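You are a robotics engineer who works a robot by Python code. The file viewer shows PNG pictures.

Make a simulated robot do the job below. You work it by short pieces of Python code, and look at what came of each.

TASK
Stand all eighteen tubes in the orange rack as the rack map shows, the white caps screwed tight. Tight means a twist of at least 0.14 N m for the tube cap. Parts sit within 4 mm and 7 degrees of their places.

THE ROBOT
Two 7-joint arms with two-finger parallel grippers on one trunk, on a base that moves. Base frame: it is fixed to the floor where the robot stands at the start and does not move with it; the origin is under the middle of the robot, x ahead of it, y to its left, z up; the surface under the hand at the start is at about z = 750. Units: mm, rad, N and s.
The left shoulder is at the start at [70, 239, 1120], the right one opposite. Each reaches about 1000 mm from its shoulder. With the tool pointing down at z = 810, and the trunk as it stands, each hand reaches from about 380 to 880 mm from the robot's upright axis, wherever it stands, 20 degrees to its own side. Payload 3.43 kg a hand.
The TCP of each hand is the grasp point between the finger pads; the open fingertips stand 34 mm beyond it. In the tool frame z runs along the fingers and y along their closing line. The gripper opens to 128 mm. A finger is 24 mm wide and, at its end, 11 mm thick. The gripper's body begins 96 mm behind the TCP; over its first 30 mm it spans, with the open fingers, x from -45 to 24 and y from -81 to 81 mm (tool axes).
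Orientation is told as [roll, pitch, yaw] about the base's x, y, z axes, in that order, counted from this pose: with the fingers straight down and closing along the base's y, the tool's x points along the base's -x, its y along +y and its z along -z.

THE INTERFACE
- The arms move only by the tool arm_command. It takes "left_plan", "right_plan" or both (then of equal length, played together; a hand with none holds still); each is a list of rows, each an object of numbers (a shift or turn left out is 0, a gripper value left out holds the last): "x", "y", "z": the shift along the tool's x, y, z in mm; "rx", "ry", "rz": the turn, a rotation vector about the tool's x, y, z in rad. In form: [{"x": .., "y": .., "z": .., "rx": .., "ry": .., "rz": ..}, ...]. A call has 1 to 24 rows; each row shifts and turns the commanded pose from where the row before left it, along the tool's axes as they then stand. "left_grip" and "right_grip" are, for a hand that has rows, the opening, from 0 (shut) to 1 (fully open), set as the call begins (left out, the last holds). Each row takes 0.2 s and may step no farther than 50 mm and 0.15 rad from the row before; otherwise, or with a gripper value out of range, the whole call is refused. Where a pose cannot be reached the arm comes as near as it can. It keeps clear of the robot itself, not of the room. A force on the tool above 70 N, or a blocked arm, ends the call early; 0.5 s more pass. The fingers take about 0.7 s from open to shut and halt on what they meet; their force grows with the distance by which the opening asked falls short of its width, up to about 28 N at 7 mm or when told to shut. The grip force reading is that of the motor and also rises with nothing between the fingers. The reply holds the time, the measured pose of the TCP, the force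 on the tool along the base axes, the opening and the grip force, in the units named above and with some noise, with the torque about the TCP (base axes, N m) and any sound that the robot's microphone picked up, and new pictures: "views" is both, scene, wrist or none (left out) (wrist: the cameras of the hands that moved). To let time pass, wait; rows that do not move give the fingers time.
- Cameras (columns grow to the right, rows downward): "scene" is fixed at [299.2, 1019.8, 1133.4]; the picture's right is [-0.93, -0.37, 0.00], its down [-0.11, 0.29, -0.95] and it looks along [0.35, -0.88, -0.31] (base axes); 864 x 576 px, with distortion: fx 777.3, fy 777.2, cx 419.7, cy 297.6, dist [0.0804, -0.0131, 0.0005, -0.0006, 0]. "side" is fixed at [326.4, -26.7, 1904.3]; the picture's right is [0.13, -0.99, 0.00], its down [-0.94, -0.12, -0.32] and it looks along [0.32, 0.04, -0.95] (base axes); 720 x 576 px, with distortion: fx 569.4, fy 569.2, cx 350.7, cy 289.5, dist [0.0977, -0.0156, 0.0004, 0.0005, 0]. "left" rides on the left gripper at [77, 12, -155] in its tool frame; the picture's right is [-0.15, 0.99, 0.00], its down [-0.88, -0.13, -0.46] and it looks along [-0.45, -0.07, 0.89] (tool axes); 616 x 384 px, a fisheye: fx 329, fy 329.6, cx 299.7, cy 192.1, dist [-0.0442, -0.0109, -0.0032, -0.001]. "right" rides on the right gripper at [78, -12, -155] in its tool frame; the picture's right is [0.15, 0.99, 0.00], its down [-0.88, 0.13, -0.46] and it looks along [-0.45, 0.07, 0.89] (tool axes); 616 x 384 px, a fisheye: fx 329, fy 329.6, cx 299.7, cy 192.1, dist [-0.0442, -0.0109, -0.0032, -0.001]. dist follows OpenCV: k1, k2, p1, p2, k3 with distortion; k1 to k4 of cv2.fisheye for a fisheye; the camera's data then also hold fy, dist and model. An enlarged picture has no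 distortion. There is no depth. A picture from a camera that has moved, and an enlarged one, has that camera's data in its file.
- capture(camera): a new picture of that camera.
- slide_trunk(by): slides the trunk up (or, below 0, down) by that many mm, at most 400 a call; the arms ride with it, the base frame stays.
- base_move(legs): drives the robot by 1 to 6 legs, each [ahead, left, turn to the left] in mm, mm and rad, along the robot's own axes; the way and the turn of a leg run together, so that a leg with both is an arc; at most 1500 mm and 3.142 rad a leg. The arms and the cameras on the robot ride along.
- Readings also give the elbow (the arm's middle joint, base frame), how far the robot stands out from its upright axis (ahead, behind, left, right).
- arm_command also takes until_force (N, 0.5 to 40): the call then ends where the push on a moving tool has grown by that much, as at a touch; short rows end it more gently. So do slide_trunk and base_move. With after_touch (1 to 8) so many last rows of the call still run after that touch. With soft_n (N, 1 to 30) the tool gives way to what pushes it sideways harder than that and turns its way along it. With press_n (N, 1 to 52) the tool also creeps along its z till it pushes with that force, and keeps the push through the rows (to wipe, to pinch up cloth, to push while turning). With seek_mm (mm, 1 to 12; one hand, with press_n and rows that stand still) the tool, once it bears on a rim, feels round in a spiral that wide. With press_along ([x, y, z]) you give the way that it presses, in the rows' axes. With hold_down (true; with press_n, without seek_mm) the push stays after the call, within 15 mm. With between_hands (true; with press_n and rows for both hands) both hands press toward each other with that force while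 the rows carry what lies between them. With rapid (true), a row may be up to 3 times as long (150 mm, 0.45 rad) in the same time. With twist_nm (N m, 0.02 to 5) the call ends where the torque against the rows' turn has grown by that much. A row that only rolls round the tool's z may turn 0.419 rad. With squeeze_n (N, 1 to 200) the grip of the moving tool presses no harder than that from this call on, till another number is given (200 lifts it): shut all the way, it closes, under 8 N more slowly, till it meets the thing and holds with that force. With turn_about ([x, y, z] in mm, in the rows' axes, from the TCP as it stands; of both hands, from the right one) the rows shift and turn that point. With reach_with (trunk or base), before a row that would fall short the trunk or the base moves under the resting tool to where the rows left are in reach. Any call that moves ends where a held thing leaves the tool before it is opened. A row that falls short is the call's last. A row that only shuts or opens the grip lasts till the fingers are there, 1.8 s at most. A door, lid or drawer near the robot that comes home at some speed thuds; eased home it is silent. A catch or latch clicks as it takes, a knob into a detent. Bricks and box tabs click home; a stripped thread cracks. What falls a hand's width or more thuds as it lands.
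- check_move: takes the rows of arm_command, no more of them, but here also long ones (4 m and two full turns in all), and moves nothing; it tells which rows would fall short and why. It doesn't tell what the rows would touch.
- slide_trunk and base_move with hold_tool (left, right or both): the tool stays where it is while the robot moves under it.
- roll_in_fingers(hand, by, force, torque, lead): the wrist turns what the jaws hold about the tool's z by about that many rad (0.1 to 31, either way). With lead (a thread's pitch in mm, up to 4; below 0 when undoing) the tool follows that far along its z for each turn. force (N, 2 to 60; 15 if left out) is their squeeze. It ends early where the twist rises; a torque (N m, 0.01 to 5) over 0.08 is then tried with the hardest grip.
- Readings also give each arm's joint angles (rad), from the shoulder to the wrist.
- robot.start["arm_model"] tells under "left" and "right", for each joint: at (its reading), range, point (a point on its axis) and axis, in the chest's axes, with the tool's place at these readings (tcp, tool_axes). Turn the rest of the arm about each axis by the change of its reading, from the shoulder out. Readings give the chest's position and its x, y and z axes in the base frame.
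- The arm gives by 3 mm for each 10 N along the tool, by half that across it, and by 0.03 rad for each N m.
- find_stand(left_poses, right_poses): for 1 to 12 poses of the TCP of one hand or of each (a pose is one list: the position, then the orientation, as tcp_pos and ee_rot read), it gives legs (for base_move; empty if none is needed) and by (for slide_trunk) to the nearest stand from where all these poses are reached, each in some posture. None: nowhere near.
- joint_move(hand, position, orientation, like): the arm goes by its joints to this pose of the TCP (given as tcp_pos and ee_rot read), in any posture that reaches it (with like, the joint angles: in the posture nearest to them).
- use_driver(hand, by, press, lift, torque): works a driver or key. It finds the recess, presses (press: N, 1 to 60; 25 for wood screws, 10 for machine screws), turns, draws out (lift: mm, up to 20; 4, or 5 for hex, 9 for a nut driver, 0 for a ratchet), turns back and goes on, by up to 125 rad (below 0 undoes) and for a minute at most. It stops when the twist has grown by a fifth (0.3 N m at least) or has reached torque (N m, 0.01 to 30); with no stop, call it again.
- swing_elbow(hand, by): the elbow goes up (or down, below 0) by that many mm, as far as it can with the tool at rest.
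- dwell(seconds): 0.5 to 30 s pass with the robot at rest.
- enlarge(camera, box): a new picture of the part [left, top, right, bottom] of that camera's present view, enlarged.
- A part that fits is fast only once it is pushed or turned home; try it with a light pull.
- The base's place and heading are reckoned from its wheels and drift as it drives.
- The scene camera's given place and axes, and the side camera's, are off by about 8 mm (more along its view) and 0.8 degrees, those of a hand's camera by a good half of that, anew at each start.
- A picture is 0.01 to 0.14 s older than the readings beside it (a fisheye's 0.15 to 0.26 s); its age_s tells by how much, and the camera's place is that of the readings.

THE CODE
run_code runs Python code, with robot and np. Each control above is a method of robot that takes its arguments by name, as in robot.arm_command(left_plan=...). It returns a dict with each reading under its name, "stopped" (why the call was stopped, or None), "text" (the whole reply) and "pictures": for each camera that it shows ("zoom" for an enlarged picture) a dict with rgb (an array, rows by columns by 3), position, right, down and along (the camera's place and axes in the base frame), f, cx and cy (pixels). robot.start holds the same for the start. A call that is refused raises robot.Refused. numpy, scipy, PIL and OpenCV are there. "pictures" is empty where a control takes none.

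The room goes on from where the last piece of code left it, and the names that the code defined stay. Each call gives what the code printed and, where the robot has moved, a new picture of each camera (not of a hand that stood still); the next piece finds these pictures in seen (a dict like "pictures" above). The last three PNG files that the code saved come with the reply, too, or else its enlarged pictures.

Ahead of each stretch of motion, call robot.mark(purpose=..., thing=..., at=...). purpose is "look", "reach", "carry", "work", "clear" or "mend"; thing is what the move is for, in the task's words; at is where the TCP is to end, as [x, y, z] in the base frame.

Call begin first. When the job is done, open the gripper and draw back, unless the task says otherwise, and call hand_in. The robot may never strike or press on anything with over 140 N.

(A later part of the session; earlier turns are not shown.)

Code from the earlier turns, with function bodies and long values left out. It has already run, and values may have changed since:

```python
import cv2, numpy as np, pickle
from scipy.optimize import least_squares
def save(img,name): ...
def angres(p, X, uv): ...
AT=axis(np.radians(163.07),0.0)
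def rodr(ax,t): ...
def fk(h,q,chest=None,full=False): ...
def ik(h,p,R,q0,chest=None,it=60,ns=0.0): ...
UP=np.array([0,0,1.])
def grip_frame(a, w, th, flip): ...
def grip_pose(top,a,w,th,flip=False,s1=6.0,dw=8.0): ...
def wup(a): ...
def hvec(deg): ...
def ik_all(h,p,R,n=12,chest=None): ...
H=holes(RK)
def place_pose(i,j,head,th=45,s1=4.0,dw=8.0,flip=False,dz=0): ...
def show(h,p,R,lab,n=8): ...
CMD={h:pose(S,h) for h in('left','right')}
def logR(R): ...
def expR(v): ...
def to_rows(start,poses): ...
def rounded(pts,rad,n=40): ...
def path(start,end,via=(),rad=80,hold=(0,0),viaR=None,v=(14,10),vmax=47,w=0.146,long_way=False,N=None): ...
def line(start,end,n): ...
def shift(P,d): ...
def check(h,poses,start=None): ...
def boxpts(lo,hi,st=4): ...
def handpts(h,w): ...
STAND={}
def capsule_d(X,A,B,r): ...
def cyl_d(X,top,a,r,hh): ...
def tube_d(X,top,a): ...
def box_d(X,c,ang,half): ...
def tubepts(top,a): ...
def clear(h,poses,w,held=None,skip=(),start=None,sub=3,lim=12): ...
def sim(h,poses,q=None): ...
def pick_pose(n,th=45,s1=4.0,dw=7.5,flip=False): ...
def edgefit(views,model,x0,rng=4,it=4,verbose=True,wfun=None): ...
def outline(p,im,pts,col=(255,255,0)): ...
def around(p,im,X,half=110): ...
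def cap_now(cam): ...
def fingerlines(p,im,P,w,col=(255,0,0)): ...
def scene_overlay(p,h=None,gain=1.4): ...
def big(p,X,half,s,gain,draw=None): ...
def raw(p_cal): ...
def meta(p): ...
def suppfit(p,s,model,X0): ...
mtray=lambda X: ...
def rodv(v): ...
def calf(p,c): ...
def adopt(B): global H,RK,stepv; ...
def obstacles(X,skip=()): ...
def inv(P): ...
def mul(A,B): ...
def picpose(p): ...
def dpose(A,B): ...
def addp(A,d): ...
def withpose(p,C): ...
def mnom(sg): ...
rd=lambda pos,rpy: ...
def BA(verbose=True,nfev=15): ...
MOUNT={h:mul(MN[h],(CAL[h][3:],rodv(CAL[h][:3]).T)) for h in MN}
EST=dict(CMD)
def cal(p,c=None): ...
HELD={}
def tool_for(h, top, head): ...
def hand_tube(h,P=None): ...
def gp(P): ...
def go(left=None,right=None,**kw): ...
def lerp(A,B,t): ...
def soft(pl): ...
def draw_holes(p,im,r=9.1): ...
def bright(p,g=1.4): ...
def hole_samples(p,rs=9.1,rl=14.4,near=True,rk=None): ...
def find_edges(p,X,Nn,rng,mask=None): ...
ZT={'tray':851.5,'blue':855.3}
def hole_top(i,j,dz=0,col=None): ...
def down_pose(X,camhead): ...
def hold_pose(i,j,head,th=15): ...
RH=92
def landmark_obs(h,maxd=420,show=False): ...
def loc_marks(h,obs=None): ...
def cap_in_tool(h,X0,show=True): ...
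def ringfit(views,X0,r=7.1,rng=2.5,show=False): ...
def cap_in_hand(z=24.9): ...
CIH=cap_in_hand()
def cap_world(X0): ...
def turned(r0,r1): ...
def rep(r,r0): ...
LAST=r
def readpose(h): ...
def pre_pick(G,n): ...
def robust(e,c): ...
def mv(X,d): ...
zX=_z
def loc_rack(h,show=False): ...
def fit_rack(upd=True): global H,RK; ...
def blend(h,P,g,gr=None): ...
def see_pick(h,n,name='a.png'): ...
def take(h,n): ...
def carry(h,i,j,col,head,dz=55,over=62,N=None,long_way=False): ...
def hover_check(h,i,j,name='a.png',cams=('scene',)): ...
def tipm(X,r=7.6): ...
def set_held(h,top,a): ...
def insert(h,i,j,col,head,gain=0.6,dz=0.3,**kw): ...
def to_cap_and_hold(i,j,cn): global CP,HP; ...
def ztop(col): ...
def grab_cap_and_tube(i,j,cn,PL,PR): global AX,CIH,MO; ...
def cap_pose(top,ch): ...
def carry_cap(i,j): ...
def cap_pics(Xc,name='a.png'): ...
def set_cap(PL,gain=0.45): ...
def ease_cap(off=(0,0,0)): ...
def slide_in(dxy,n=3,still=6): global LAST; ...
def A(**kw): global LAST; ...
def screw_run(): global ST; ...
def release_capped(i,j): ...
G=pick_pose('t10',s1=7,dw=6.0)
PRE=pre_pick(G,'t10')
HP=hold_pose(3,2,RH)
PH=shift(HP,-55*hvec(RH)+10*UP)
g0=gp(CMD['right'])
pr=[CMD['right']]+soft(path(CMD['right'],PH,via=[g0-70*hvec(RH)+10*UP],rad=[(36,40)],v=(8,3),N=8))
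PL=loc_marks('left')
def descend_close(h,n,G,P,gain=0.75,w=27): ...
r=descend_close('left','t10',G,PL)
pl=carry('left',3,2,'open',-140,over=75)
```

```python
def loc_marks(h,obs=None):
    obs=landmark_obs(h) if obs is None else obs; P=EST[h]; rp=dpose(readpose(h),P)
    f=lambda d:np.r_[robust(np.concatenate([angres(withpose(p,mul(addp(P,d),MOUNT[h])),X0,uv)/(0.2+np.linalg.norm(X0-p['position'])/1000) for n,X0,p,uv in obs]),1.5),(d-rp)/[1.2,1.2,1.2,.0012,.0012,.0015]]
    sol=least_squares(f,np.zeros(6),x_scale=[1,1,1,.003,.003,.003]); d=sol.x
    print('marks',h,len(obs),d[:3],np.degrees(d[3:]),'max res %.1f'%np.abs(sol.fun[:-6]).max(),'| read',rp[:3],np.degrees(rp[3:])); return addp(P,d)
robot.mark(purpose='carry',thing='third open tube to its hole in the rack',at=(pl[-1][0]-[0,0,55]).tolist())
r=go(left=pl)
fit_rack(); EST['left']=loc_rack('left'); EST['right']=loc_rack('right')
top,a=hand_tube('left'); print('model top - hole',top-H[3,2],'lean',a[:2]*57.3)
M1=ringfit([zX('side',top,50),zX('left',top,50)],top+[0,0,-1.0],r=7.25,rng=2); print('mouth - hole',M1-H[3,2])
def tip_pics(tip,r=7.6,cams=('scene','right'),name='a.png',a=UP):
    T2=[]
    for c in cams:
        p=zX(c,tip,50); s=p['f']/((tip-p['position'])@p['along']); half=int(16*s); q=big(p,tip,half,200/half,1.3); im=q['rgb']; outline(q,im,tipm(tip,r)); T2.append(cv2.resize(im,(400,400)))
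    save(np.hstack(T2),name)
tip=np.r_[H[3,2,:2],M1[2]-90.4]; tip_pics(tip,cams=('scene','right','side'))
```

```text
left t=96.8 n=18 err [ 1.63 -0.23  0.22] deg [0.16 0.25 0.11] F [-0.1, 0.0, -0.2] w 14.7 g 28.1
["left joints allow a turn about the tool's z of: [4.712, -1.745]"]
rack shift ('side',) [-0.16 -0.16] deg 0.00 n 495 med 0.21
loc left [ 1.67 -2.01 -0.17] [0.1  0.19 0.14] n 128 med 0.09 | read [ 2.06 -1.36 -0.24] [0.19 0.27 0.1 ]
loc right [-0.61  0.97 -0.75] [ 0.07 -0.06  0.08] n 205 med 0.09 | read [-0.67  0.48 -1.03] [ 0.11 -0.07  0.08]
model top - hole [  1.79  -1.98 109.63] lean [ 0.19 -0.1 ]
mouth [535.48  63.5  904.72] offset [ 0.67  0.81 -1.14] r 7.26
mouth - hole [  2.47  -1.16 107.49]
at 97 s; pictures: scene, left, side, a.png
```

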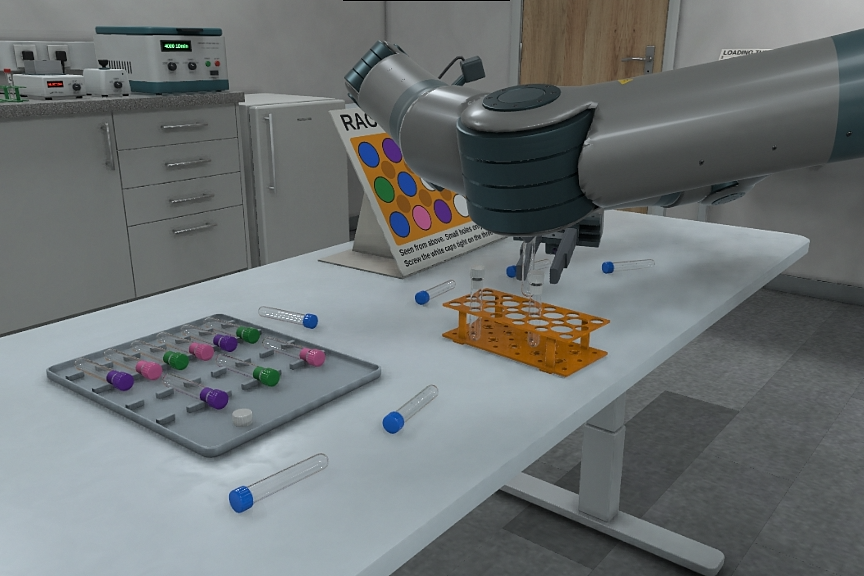

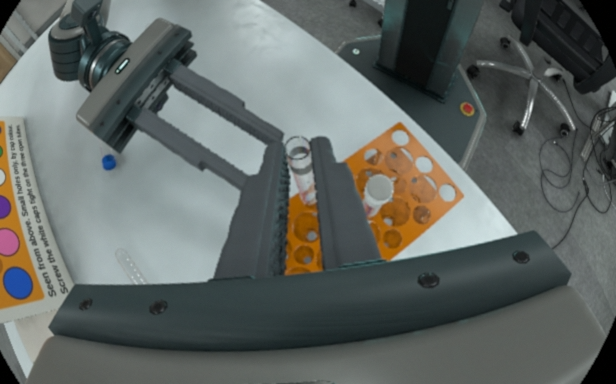

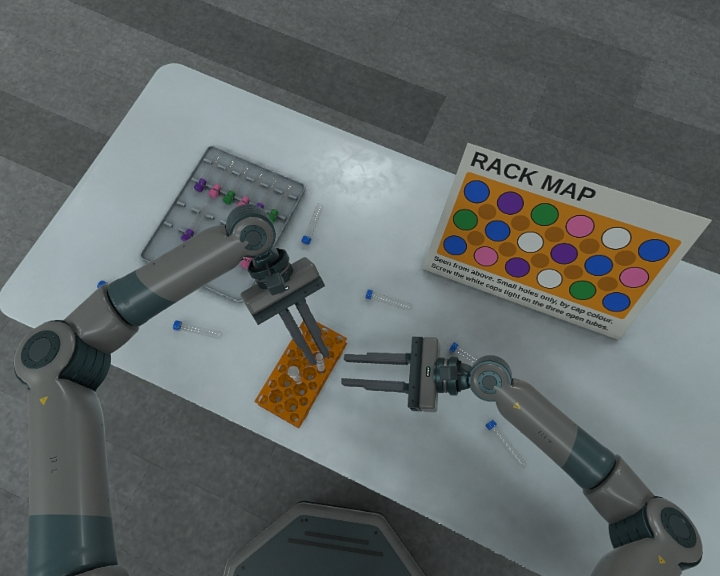

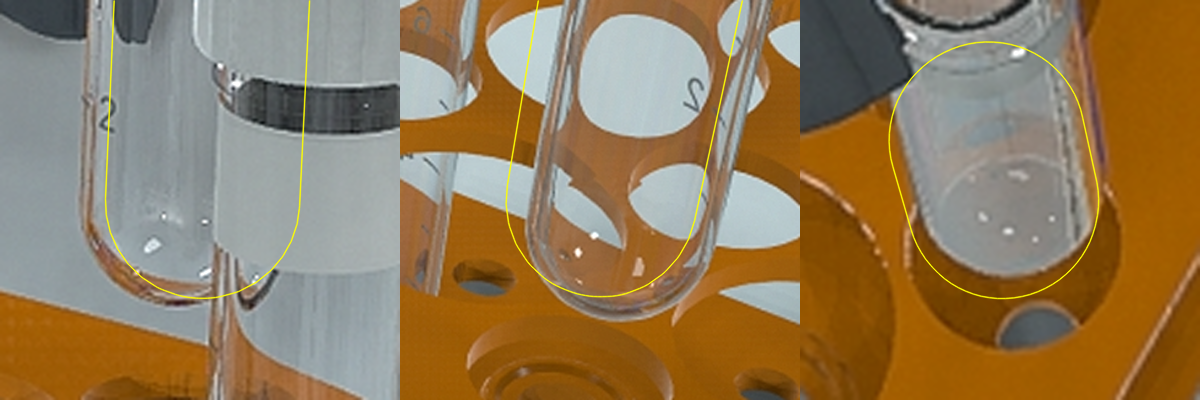

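```python
ZT['open']=851.4
M1=np.r_[H[3,2,:2]+[2.3,-1.25],903.8]; tipw=np.r_[H[3,2,:2]+[2.0,-1.3],M1[2]-90.4]; set_held('left',M1,M1-tipw); print(HELD['left'])
r=insert('left',3,2,'open',-140,gain=0.7); print(r['left_wrist_torque'])
fit_rack(); PL=loc_rack('left'); EST['left']=PL; top,a=hand_tube('left'); print('top - seat',top-hole_top(3,2,0,'open'))
tip_pics(np.r_[H[3,2,:2],761.5],cams=('scene','right'))
```

```text
(array([ 9.77,  0.22, 25.11]), array([ 0.71,  0.  , -0.71]))
left t=98.5 n=7 err [0.58 0.14 1.92] deg [0.03 0.25 0.01] F [0.5, -0.3, 1.0] w 14.7 g 27.7
["left joints allow a turn about the tool's z of: [4.712, -1.92]"]
[-0.03, -0.01, -0.01]
rack shift ('side',) [-0.07 -0.19] deg 0.07 n 458 med 0.20
loc left [ 0.43 -0.32  1.14] [0.02 0.22 0.04] n 109 med 0.08 | read [0.74 0.52 0.93] [ 0.06  0.29 -0.02]
top - seat [ 0.38 -0.24  1.51]
at 99 s; pictures: scene, left, side, a.png
```

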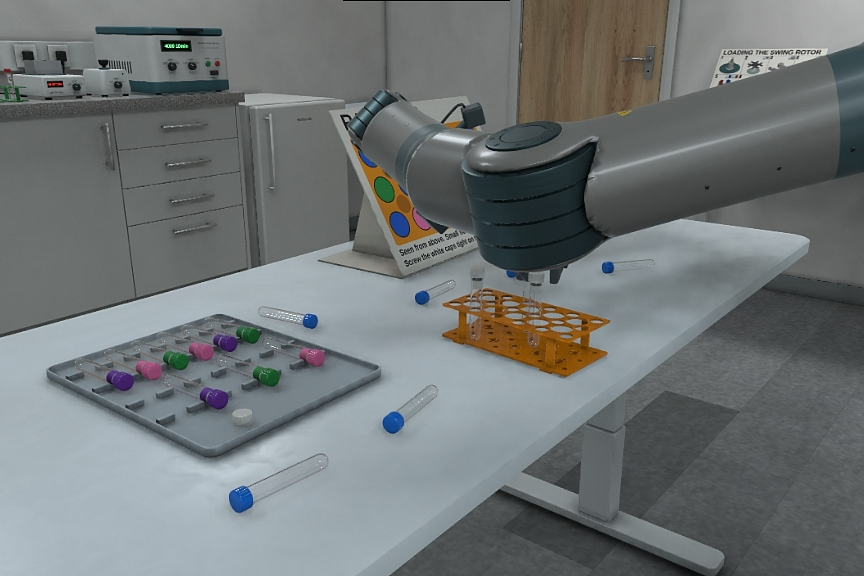

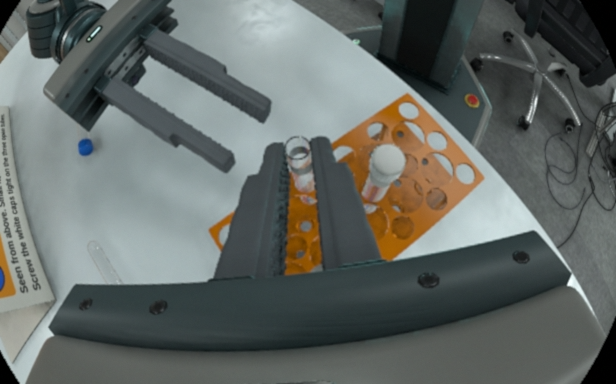

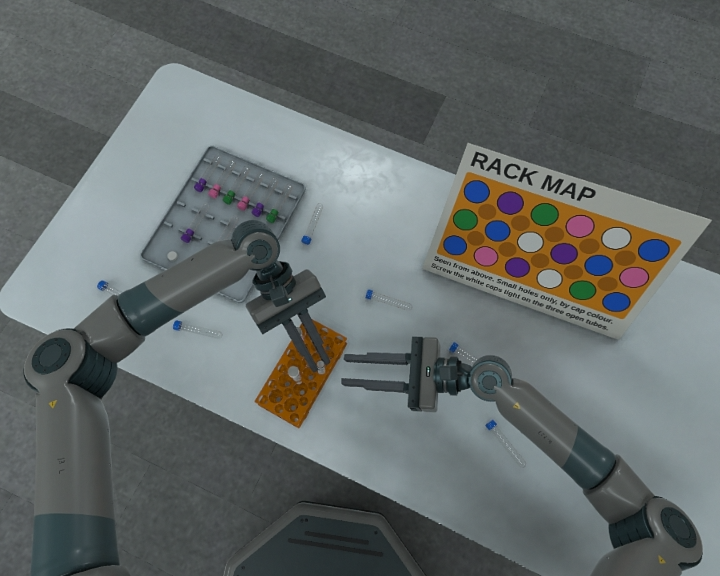

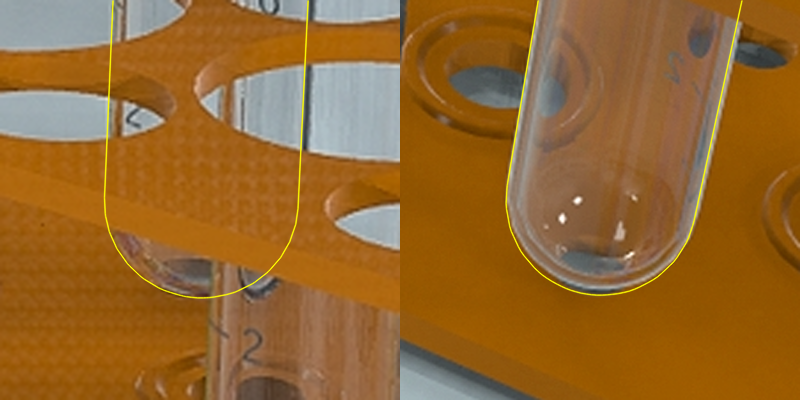

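```python
r=to_cap_and_hold(3,2,'c0'); print(r['right_elbow'])
fit_rack(); PL=loc_marks('left'); PR=loc_rack('right'); EST['right']=PR
print('tube axis in right tool',PR[1].T@(np.r_[H[3,2,:2],813]-PR[0]))
grab_cap_and_tube(3,2,'c0',PL,PR)
```

```text
left t=99.1 n=1 err [ 0.46 -0.2   1.35] deg [-0.03  0.32 -0.09] F [0.1, -0.3, -0.1] w 29.5 g 0.1
["left joints allow a turn about the tool's z of: [4.712, -1.92]"]
rack shift ('side',) [-0.11 -0.11] deg 0.06 n 443 med 0.21
loc right [-0.06  0.04 -0.11] [ 0.02 -0.01 -0.01] n 191 med 0.09 | read [-0.06 -0.49 -0.33] [ 0.04 -0.01 -0.  ]
clearance (14 rows): [(('hand', (3, 2)), (4.4, 1)), (('hand', (2, 1)), (10.7, 1))]
clearance (12 rows): [(('hand', 'rack'), (4.0, 12)), (('hand', (3, 2)), (9.0, 12))]
left t=103.0 n=14 err [ 0.47 -1.12  1.6 ] deg [-0.17  0.03 -0.3 ] F [0.7, 0.7, -0.4] w 29.5 g 0.0
right t=103.0 n=14 err [-0.15  0.27  1.49] deg [ 0.06 -0.15  0.19] F [0.7, 0.4, -1.0] w 34.4 g 0.1
["left joints allow a turn about the tool's z of: [4.712, -1.222]", "right joints allow a turn about the tool's z of: [5.934, -1.92]"]
[347.5, -466.0, 882.9]
rack shift ('side',) [-0.07 -0.11] deg 0.06 n 599 med 0.20
marks left 8 [0.81 0.   0.2 ] [-0.12  0.1  -0.25] max res 0.5 | read [ 0.62 -1.94  0.55] [-0.13  0.11 -0.24]
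loc right [-0.09 -0.26  0.  ] [-0.   -0.02  0.12] n 142 med 0.08 | read [ 0.59 -0.13  0.18] [ 0.02 -0.07  0.11]
tube axis in right tool [-2.54  0.17 25.73]
left t=104.2 n=4 err [ 0.87  0.38 -0.4 ] deg [-0.04 -0.23  0.33] F [0.2, -0.7, 0.9] w 29.5 g 0.1
right t=104.2 n=4 err [-0.15  0.27  1.59] deg [ 0.06 -0.15  0.19] F [0.0, -0.2, -0.7] w 34.4 g 0.1
["left joints allow a turn about the tool's z of: [4.712, -1.222]", "right joints allow a turn about the tool's z of: [5.934, -1.92]"]
marks left 7 [-0.53 -0.32 -0.39] [ 0.   -0.24  0.3 ] max res 0.7 | read [-0.02 -0.64 -1.52] [ 0.01 -0.22  0.33]
cap in tool [-0.39 -0.37 24.31]
left t=104.9 n=1 err [0.73 1.04 0.99] deg [-0.04 -0.11  0.18] F [0.0, -0.8, 0.9] w 18.5 g 27.9
right t=104.9 n=1 err [-0.45  0.37  1.59] deg [ 0.   -0.09 -0.4 ] F [-0.6, 0.4, 0.6] w 14.3 g 28.1
["left joints allow a turn about the tool's z of: [4.712, -1.222]", "right joints allow a turn about the tool's z of: [5.934, -1.92]"]
fit [-0.3  -0.07] med res 0.00
rack shift ('side',) [-0.12 -0.09] deg 0.06 n 633 med 0.21
loc right [-0.51 -0.23  0.15] [-0.03 -0.03 -0.42] n 175 med 0.06 | read [-0.26 -1.17  0.17] [-0.04 -0.07 -0.42]
mouth [532.42  64.1  851.27] offset [-0.6  -1.46  0.17] r 7.32
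lean deg [-0.38 -0.29]
at 105 s; pictures: scene, right, left, side, a.png
```

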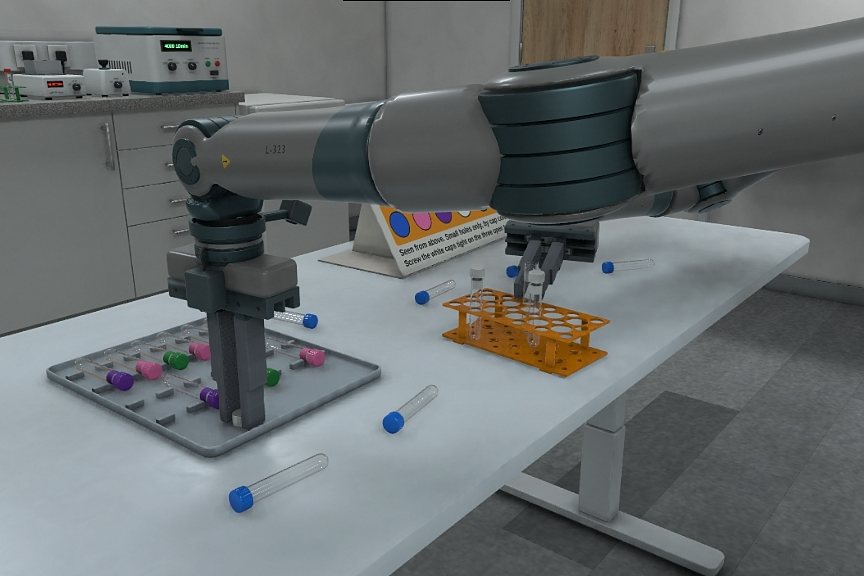

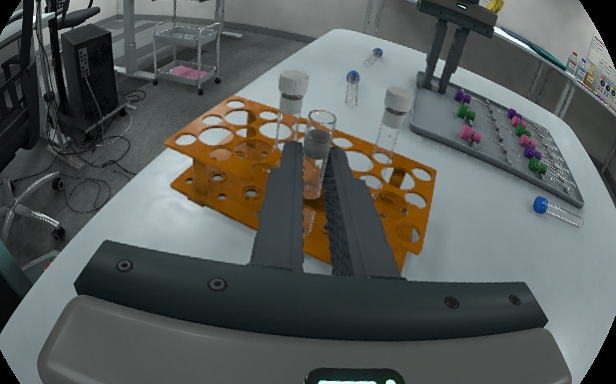

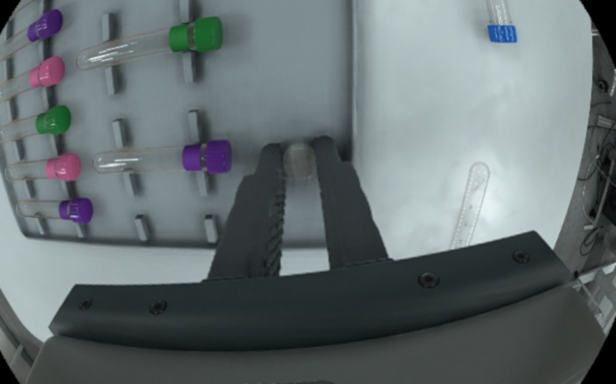

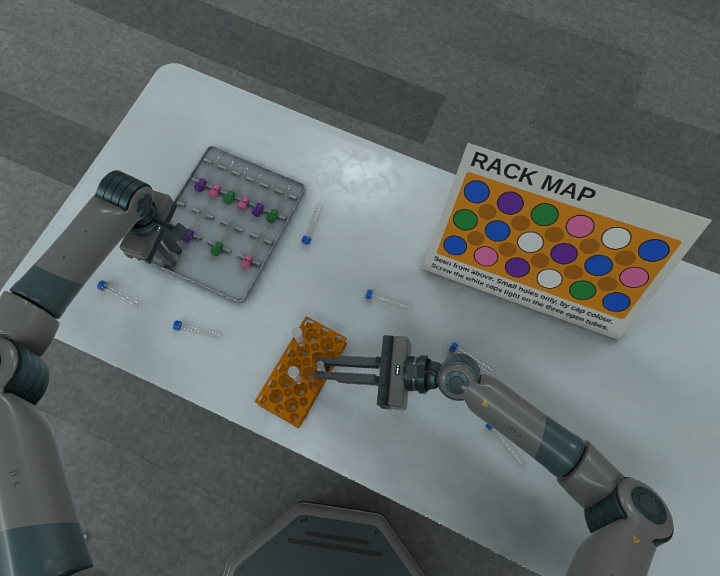

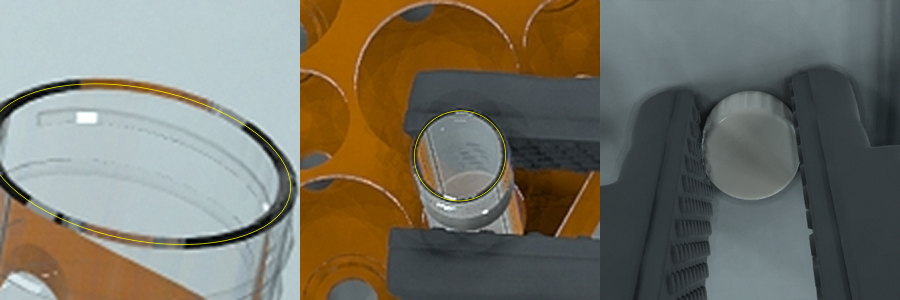

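```python
CIH=np.array([CIH[0]+0.15,0,CIH[2]-0.4])
PL,Xc,Xw=carry_cap(3,2)
PL=(PL[0]+0.5*np.r_[(Xw-Xc)[:2],0]*(np.abs((Xw-Xc)[:2]).max()<1),PL[1])
PL,Xc=set_cap(PL,0.55)
```

```text
clearance (16 rows): [(('hand', 'tray'), (7.9, 1)), (('hand', 'table'), (12.0, 1)), (('hand', 't11'), (19.5, 1)), (('hand', (2, 1)), (19.6, 16))]
every row is in reach
left t=108.9 n=16 err [-0.12  0.45 -0.78] deg [ 0.1   0.31 -0.07] F [0.0, -0.1, -0.5] w 18.6 g 27.8
["left joints allow a turn about the tool's z of: [5.76, 0.0]"]
[1.541, 0.45, -1.511, 1.948, 1.557, -1.628, 2.892]
loc left [-0.56  0.73 -0.1 ] [ 0.12  0.23 -0.  ] n 190 med 0.09 | read [-0.14  0.19 -1.41] [ 0.1   0.29 -0.  ]
cap by hand - target [-0.65  0.78 -0.1 ]
cap by pictures [0.11 0.51 0.11]
left t=110.4 n=10 err [-0.12  1.18 10.72] deg [ 0.1   0.31 -0.07] F [0.2, 0.1, 0.3] w 18.6 g 28.0
STOPPED stopped in row 5 (left hand): the force on the tool changed by as much as was asked; the commanded pose now lies on the row's line, as far along as the tool got
["left joints allow a turn about the tool's z of: [5.76, 0.0]", "stopped in row 5 (left hand): the force on the tool changed by as much as was asked; the commanded pose now lies on the row's line, as far along as the tool got"]
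[0.0, 0.0, -0.02] [-0.1, -0.1, 0.0]
loc left [ 1.01  0.92 -0.08] [ 0.09  0.18 -0.04] n 192 med 0.08 | read [0.33 0.72 0.  ] [ 0.11  0.29 -0.03]
cap top - mouth [ 0.89  0.92 11.59] across [0.96 0.98 0.01]
cap by pictures [ 0.22 -0.3   0.05]
at 110 s; pictures: scene, left, side, a.png
```

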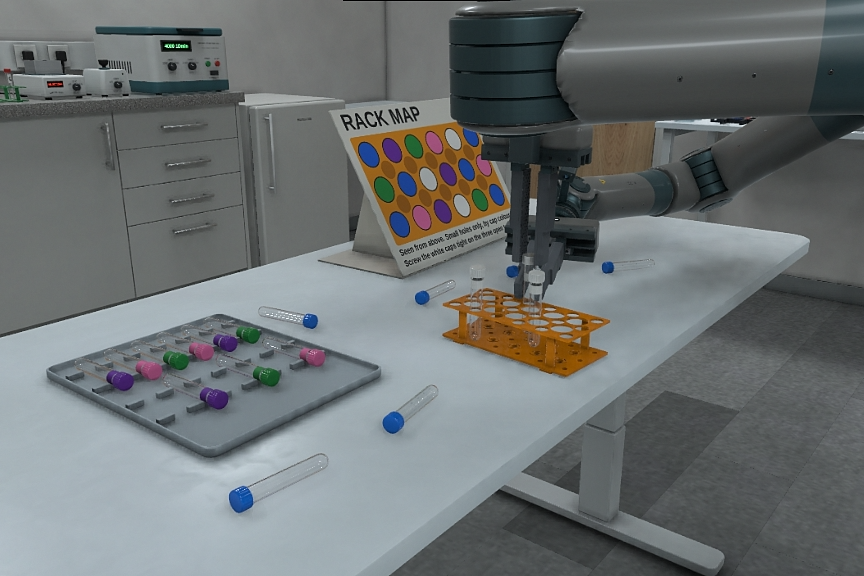

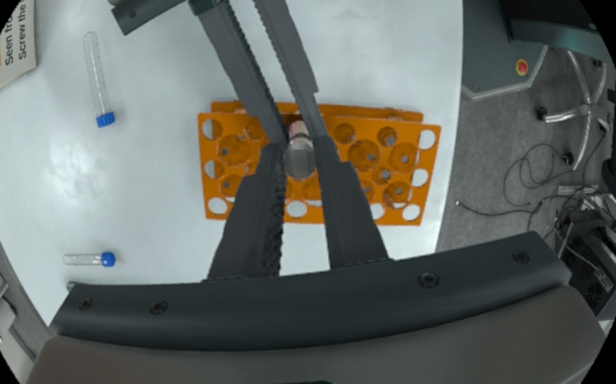

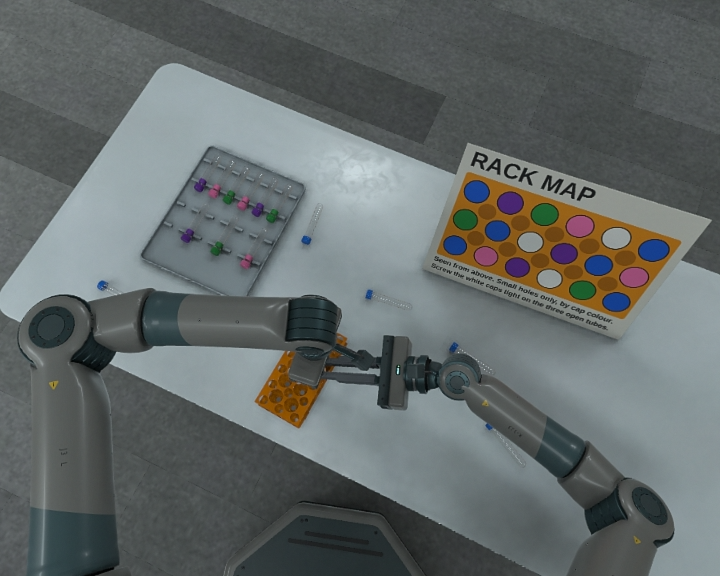

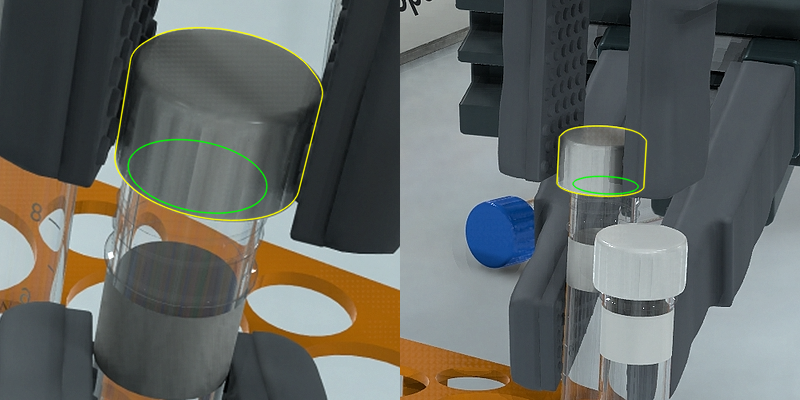

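```python
PL,Xc=slide_in(np.array([-0.9,-0.7]))
```

```text
[0.5, -0.8, 2.9] [0.4, 0.9, 0.8] None 112.9
loc left [-0.41 -0.17  0.38] [ 0.07 -0.26  0.01] n 182 med 0.07 | read [-1.06 -0.39  0.  ] [ 0.08 -0.36  0.06]
cap top - mouth [-0.32  0.08  5.87] across [-0.28  0.11 -0.  ]
cap by pictures [ 0.45 -0.28  0.25]
at 113 s; pictures: scene, left, side, a.png
```

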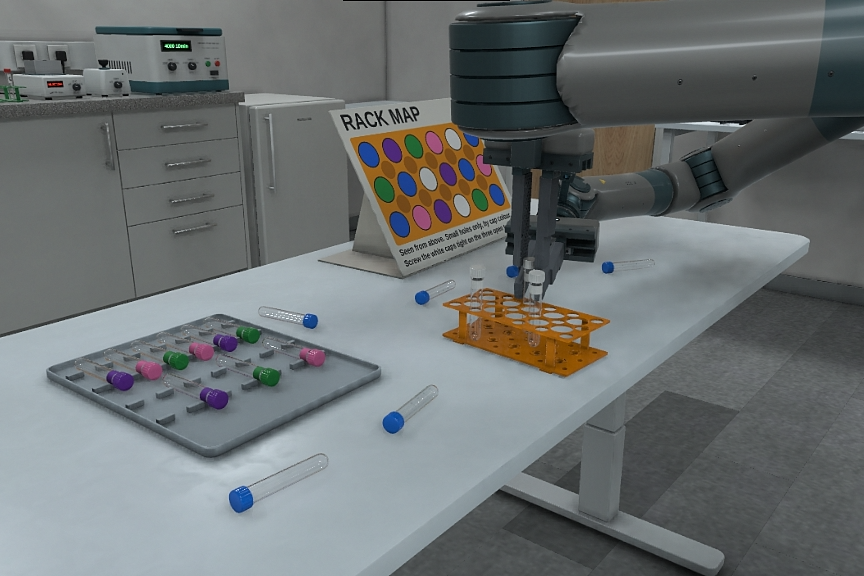

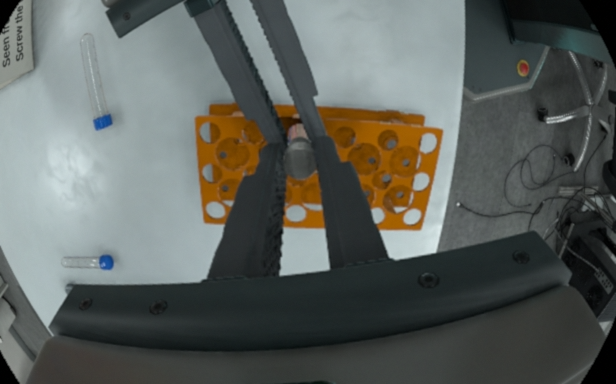

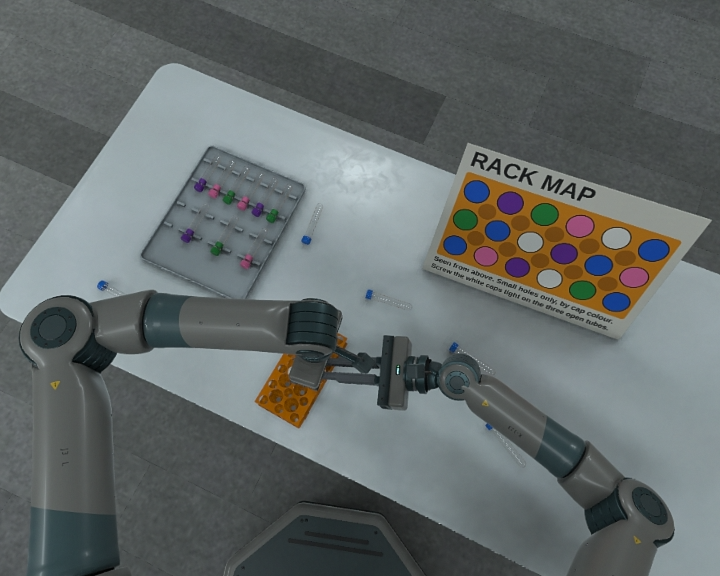

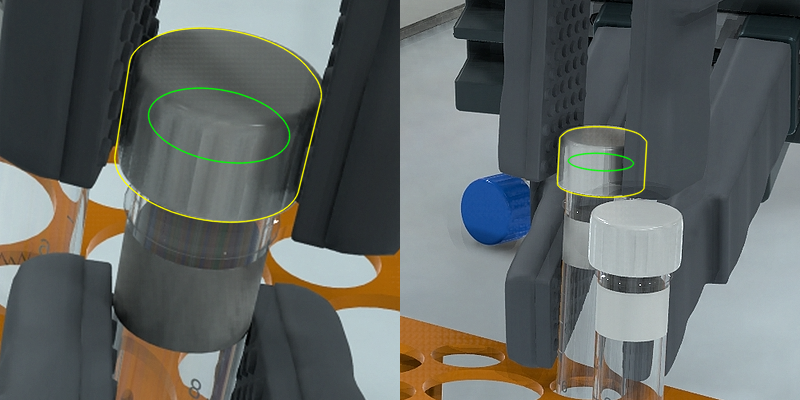

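```python
ST=dict(LAST); print(ST['left_tcp_pos'],ST['left_joint angles'][6])
robot.mark(purpose='work',thing='screw the white cap tight',at=(CMD['left'][0]-[0,0,3]).tolist())
r=A(left_plan=[{'rz':0.16}]+[{'rz':0.3}]*15+[{'rz':0.16}],press_n=3.5,twist_nm=0.08,squeeze_n=18)
if not r['stopped']:
    r=A(left_plan=[{}],left_grip=27.5/128)
    r=A(left_plan=[{'rz':-0.25}]+[{'rz':-0.4}]*7+[{'rz':-0.25}])
    r=A(left_plan=[{}],left_grip=0)
    r=A(left_plan=[{'rz':0.1}]+[{'rz':0.18}]*4+[{'rz':0.08}]*16,press_n=2.5,twist_nm=0.09)
    if r['stopped'] and -0.2<r['left_wrist_torque'][2]<-0.08 and 2.5<turned(ST,r)<2.9:
        r=A(left_plan=[{'rz':0.04},{'rz':0.04},{'rz':0.035},{'rz':0.025},{'rz':0.02},{},{}],twist_nm=0.44,squeeze_n=200)
cap_pics(Xc)
```

```text
[532.3, 63.8, 880.8] 2.897
t 117.1 turned 4.82 pos [532.9, 64.0, 879.5] F [2.0, -1.3, 1.6] T [-0.01, 0.01, 0.03] | right F [-0.8, 0.3, -0.3] T [-0.05, -0.11, -0.02] w 18.8 17.2 None ["left joints allow a turn about the tool's z of: [1.047, -4.887]"]
t 117.7 turned 4.82 pos [532.4, 64.2, 878.4] F [0.1, 0.2, -0.2] T [0.0, -0.01, -0.01] | right F [-0.5, 0.4, 0.4] T [0.0, 0.01, 0.0] w 28.1 0.2 None ["left joints allow a turn about the tool's z of: [1.047, -4.887]"]
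t 120.1 turned 1.53 pos [532.6, 63.8, 878.4] F [0.1, -0.7, 0.0] T [0.0, -0.01, -0.03] | right F [0.3, 0.1, 0.2] T [0.04, 0.02, 0.02] w 28.1 0.0 None ["left joints allow a turn about the tool's z of: [4.363, -1.571]"]
t 121.2 turned 1.53 pos [532.2, 63.9, 878.7] F [-1.3, -1.1, 0.8] T [0.0, 0.0, 0.04] | right F [-0.3, 0.6, 1.6] T [-0.04, -0.01, -0.02] w 19.0 16.0 None ["left joints allow a turn about the tool's z of: [4.363, -1.571]"]
t 124.1 turned 2.75 pos [532.4, 64.8, 877.9] F [-0.2, 0.0, -0.9] T [-0.02, -0.02, 0.01] | right F [-0.1, 0.5, 1.1] T [-0.05, 0.02, 0.05] w 19.0 15.3 stopped in row 11 (left hand): the torque grew by the amount asked; the commanded pose is now the measured one ["left joints allow a turn about the tool's z of: [3.142, -2.793]", 'stopped in row 11 (left hand): the torque grew by the amount asked; the commanded pose is now the measured one']
at 124 s; pictures: scene, left, side, a.png
```

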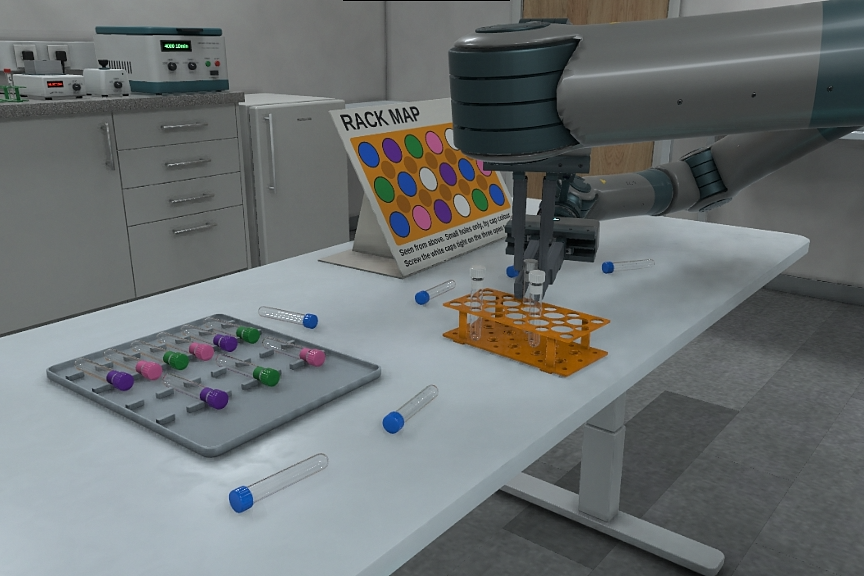

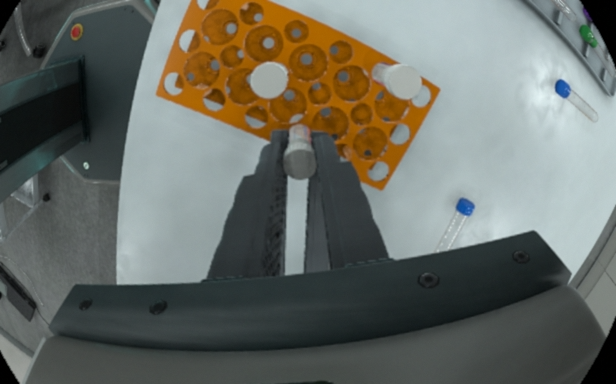

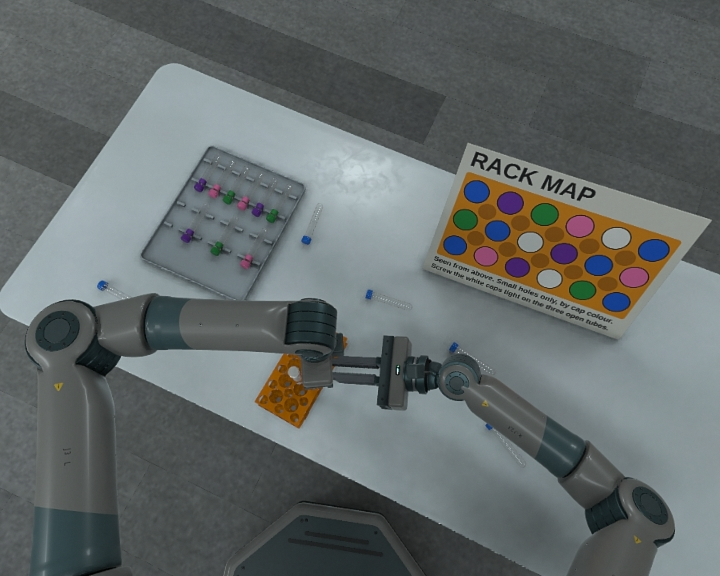

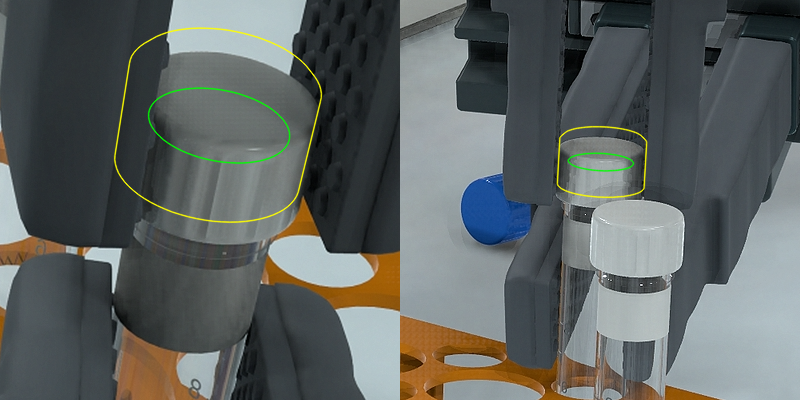

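```python
r=A(left_plan=[{'rz':0.04},{'rz':0.035},{'rz':0.02},{},{}],twist_nm=0.32,squeeze_n=200)
```

```text
t 125.1 turned 2.84 pos [533.2, 64.0, 878.0] F [-1.7, 0.7, 0.8] T [0.03, 0.07, 0.09] | right F [1.4, -0.4, 0.5] T [0.01, 0.07, -0.19] w 18.7 27.9 None ["left joints allow a turn about the tool's z of: [2.967, -2.967]"]
at 125 s; pictures: scene, left, side
```

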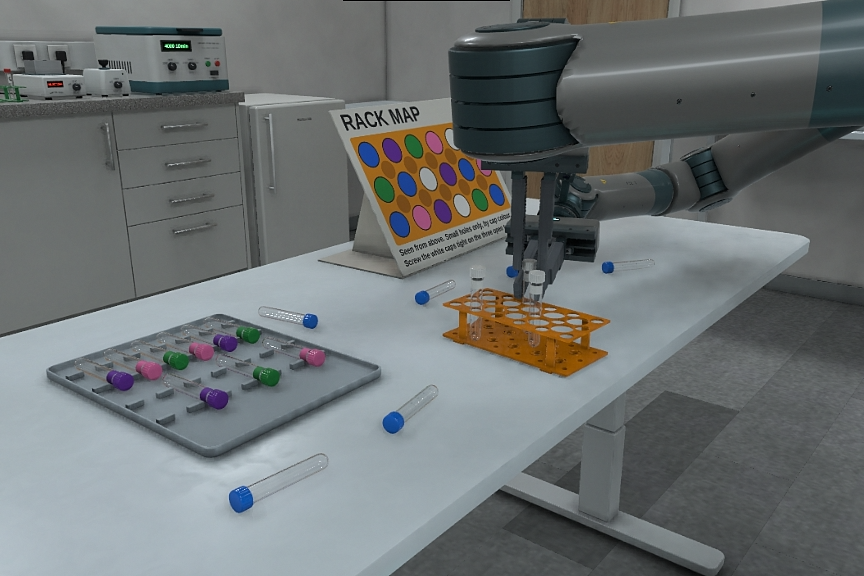

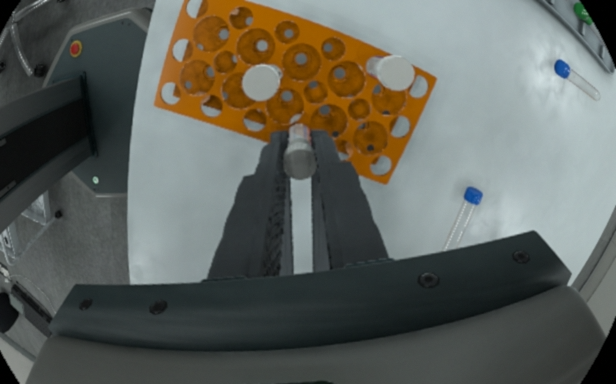

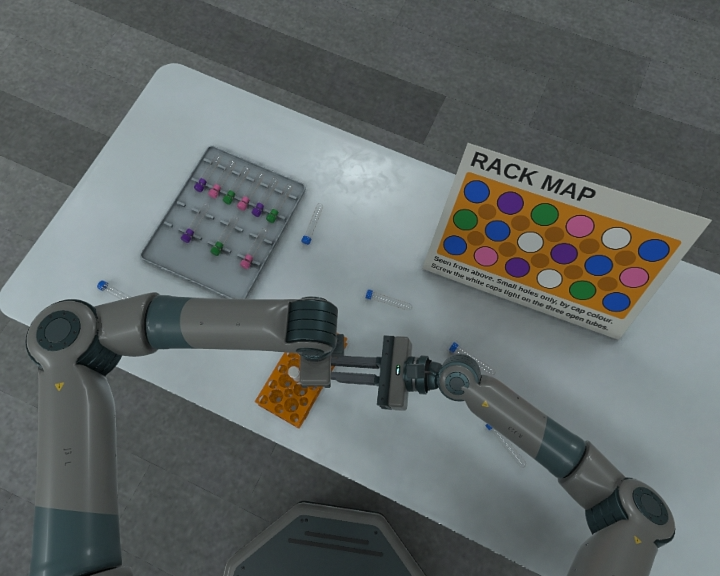

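```python
r=A(left_plan=[{'rz':0.03},{'rz':0.022},{},{}],twist_nm=0.2)
```

```text
t 126.0 turned 2.89 pos [531.7, 64.5, 878.9] F [-0.7, 0.3, -0.1] T [0.04, -0.01, 0.14] | right F [0.8, -0.1, 0.6] T [-0.05, -0.01, -0.16] w 18.7 28.3 None ["left joints allow a turn about the tool's z of: [2.967, -2.967]"]
at 126 s; pictures: scene, left, side
```

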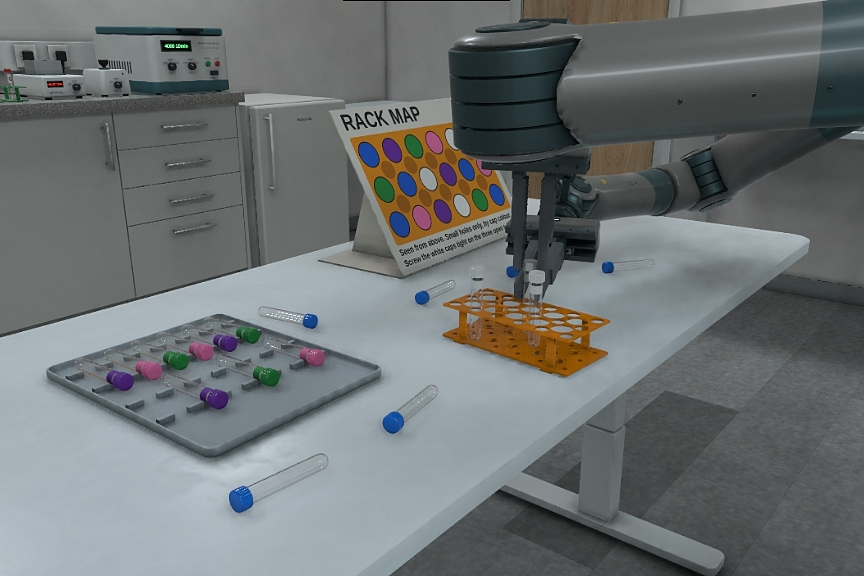

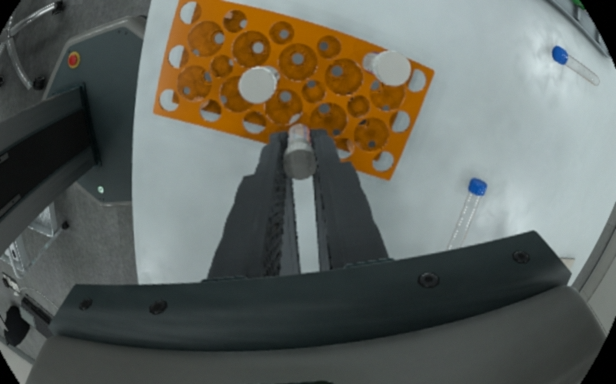

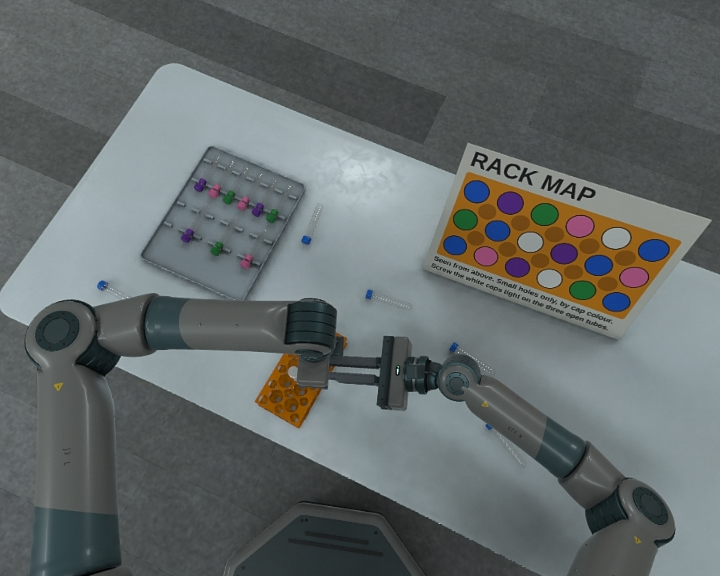

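```python
p1=zX('right',Xc-[0,0,30],55)
r=A(left_plan=[{'rz':0.04},{'rz':0.04},{'rz':0.03},{},{}],twist_nm=0.16)
p2=zX('right',Xc-[0,0,30],55)
save(np.hstack([around(p,bright(p,1.3),Xc-[0,0,30],260) for p in(p1,p2)]),'a.png')
```

```text
t 127.1 turned 3.00 pos [532.1, 64.3, 878.9] F [-0.9, 0.0, 0.4] T [0.01, 0.0, 0.16] | right F [-0.6, -0.7, 0.0] T [0.01, 0.02, -0.14] w 18.7 28.3 None ["left joints allow a turn about the tool's z of: [2.793, -3.142]"]
at 127 s; pictures: scene, left, side, a.png
```

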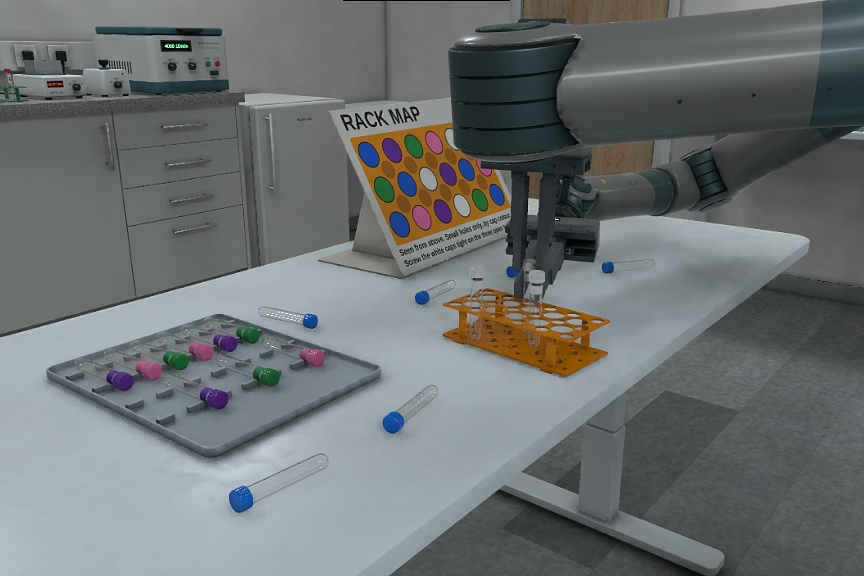

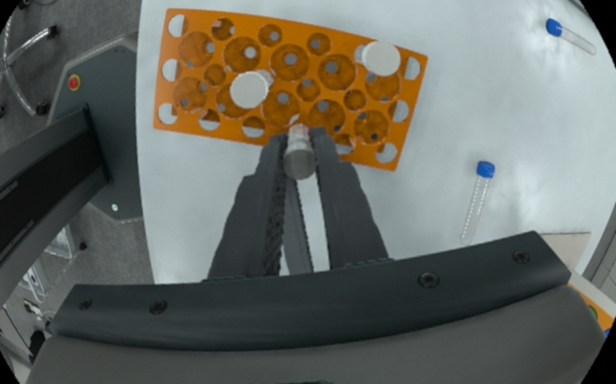

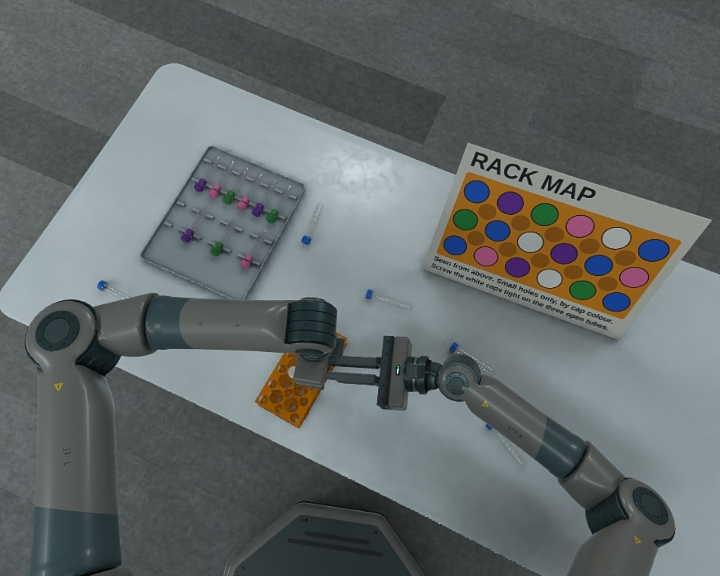

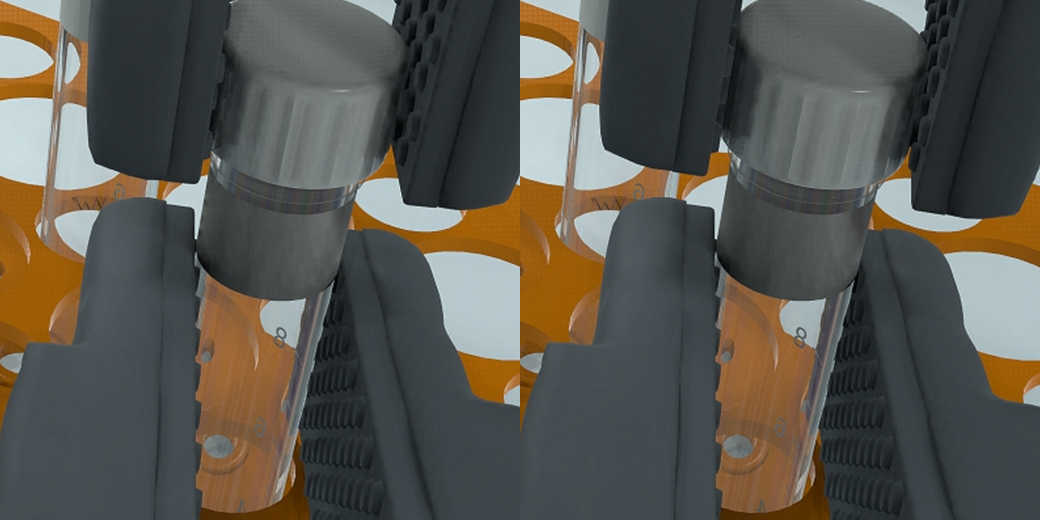

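```python
pl1=zX('left',EST['left'][0]+EST['left'][1]@np.array([0,0,27.]),50)
r=A(left_plan=[{'rz':0.04},{'rz':0.04},{'rz':0.04},{'rz':0.02},{},{}],twist_nm=0.14)
p3=zX('right',Xc-[0,0,30],55); pl2=zX('left',EST['left'][0]+EST['left'][1]@np.array([0,0,27.]),50)
save(np.vstack([np.hstack([around(p,bright(p,1.5),Xc-[0,0,22],200) for p in(p2,p3)]),np.hstack([bright(p,1.6)[110:510,110:510] for p in(pl1,pl2)])]),'a.png')
```

```text
t 128.8 turned 3.14 pos [533.8, 65.1, 878.9] F [-1.6, 0.6, 0.1] T [-0.01, 0.02, 0.23] | right F [1.9, -0.3, 0.7] T [0.06, 0.02, -0.28] w 18.7 28.2 None ["left joints allow a turn about the tool's z of: [2.618, -3.316]"]
at 129 s; pictures: scene, left, side, a.png
```

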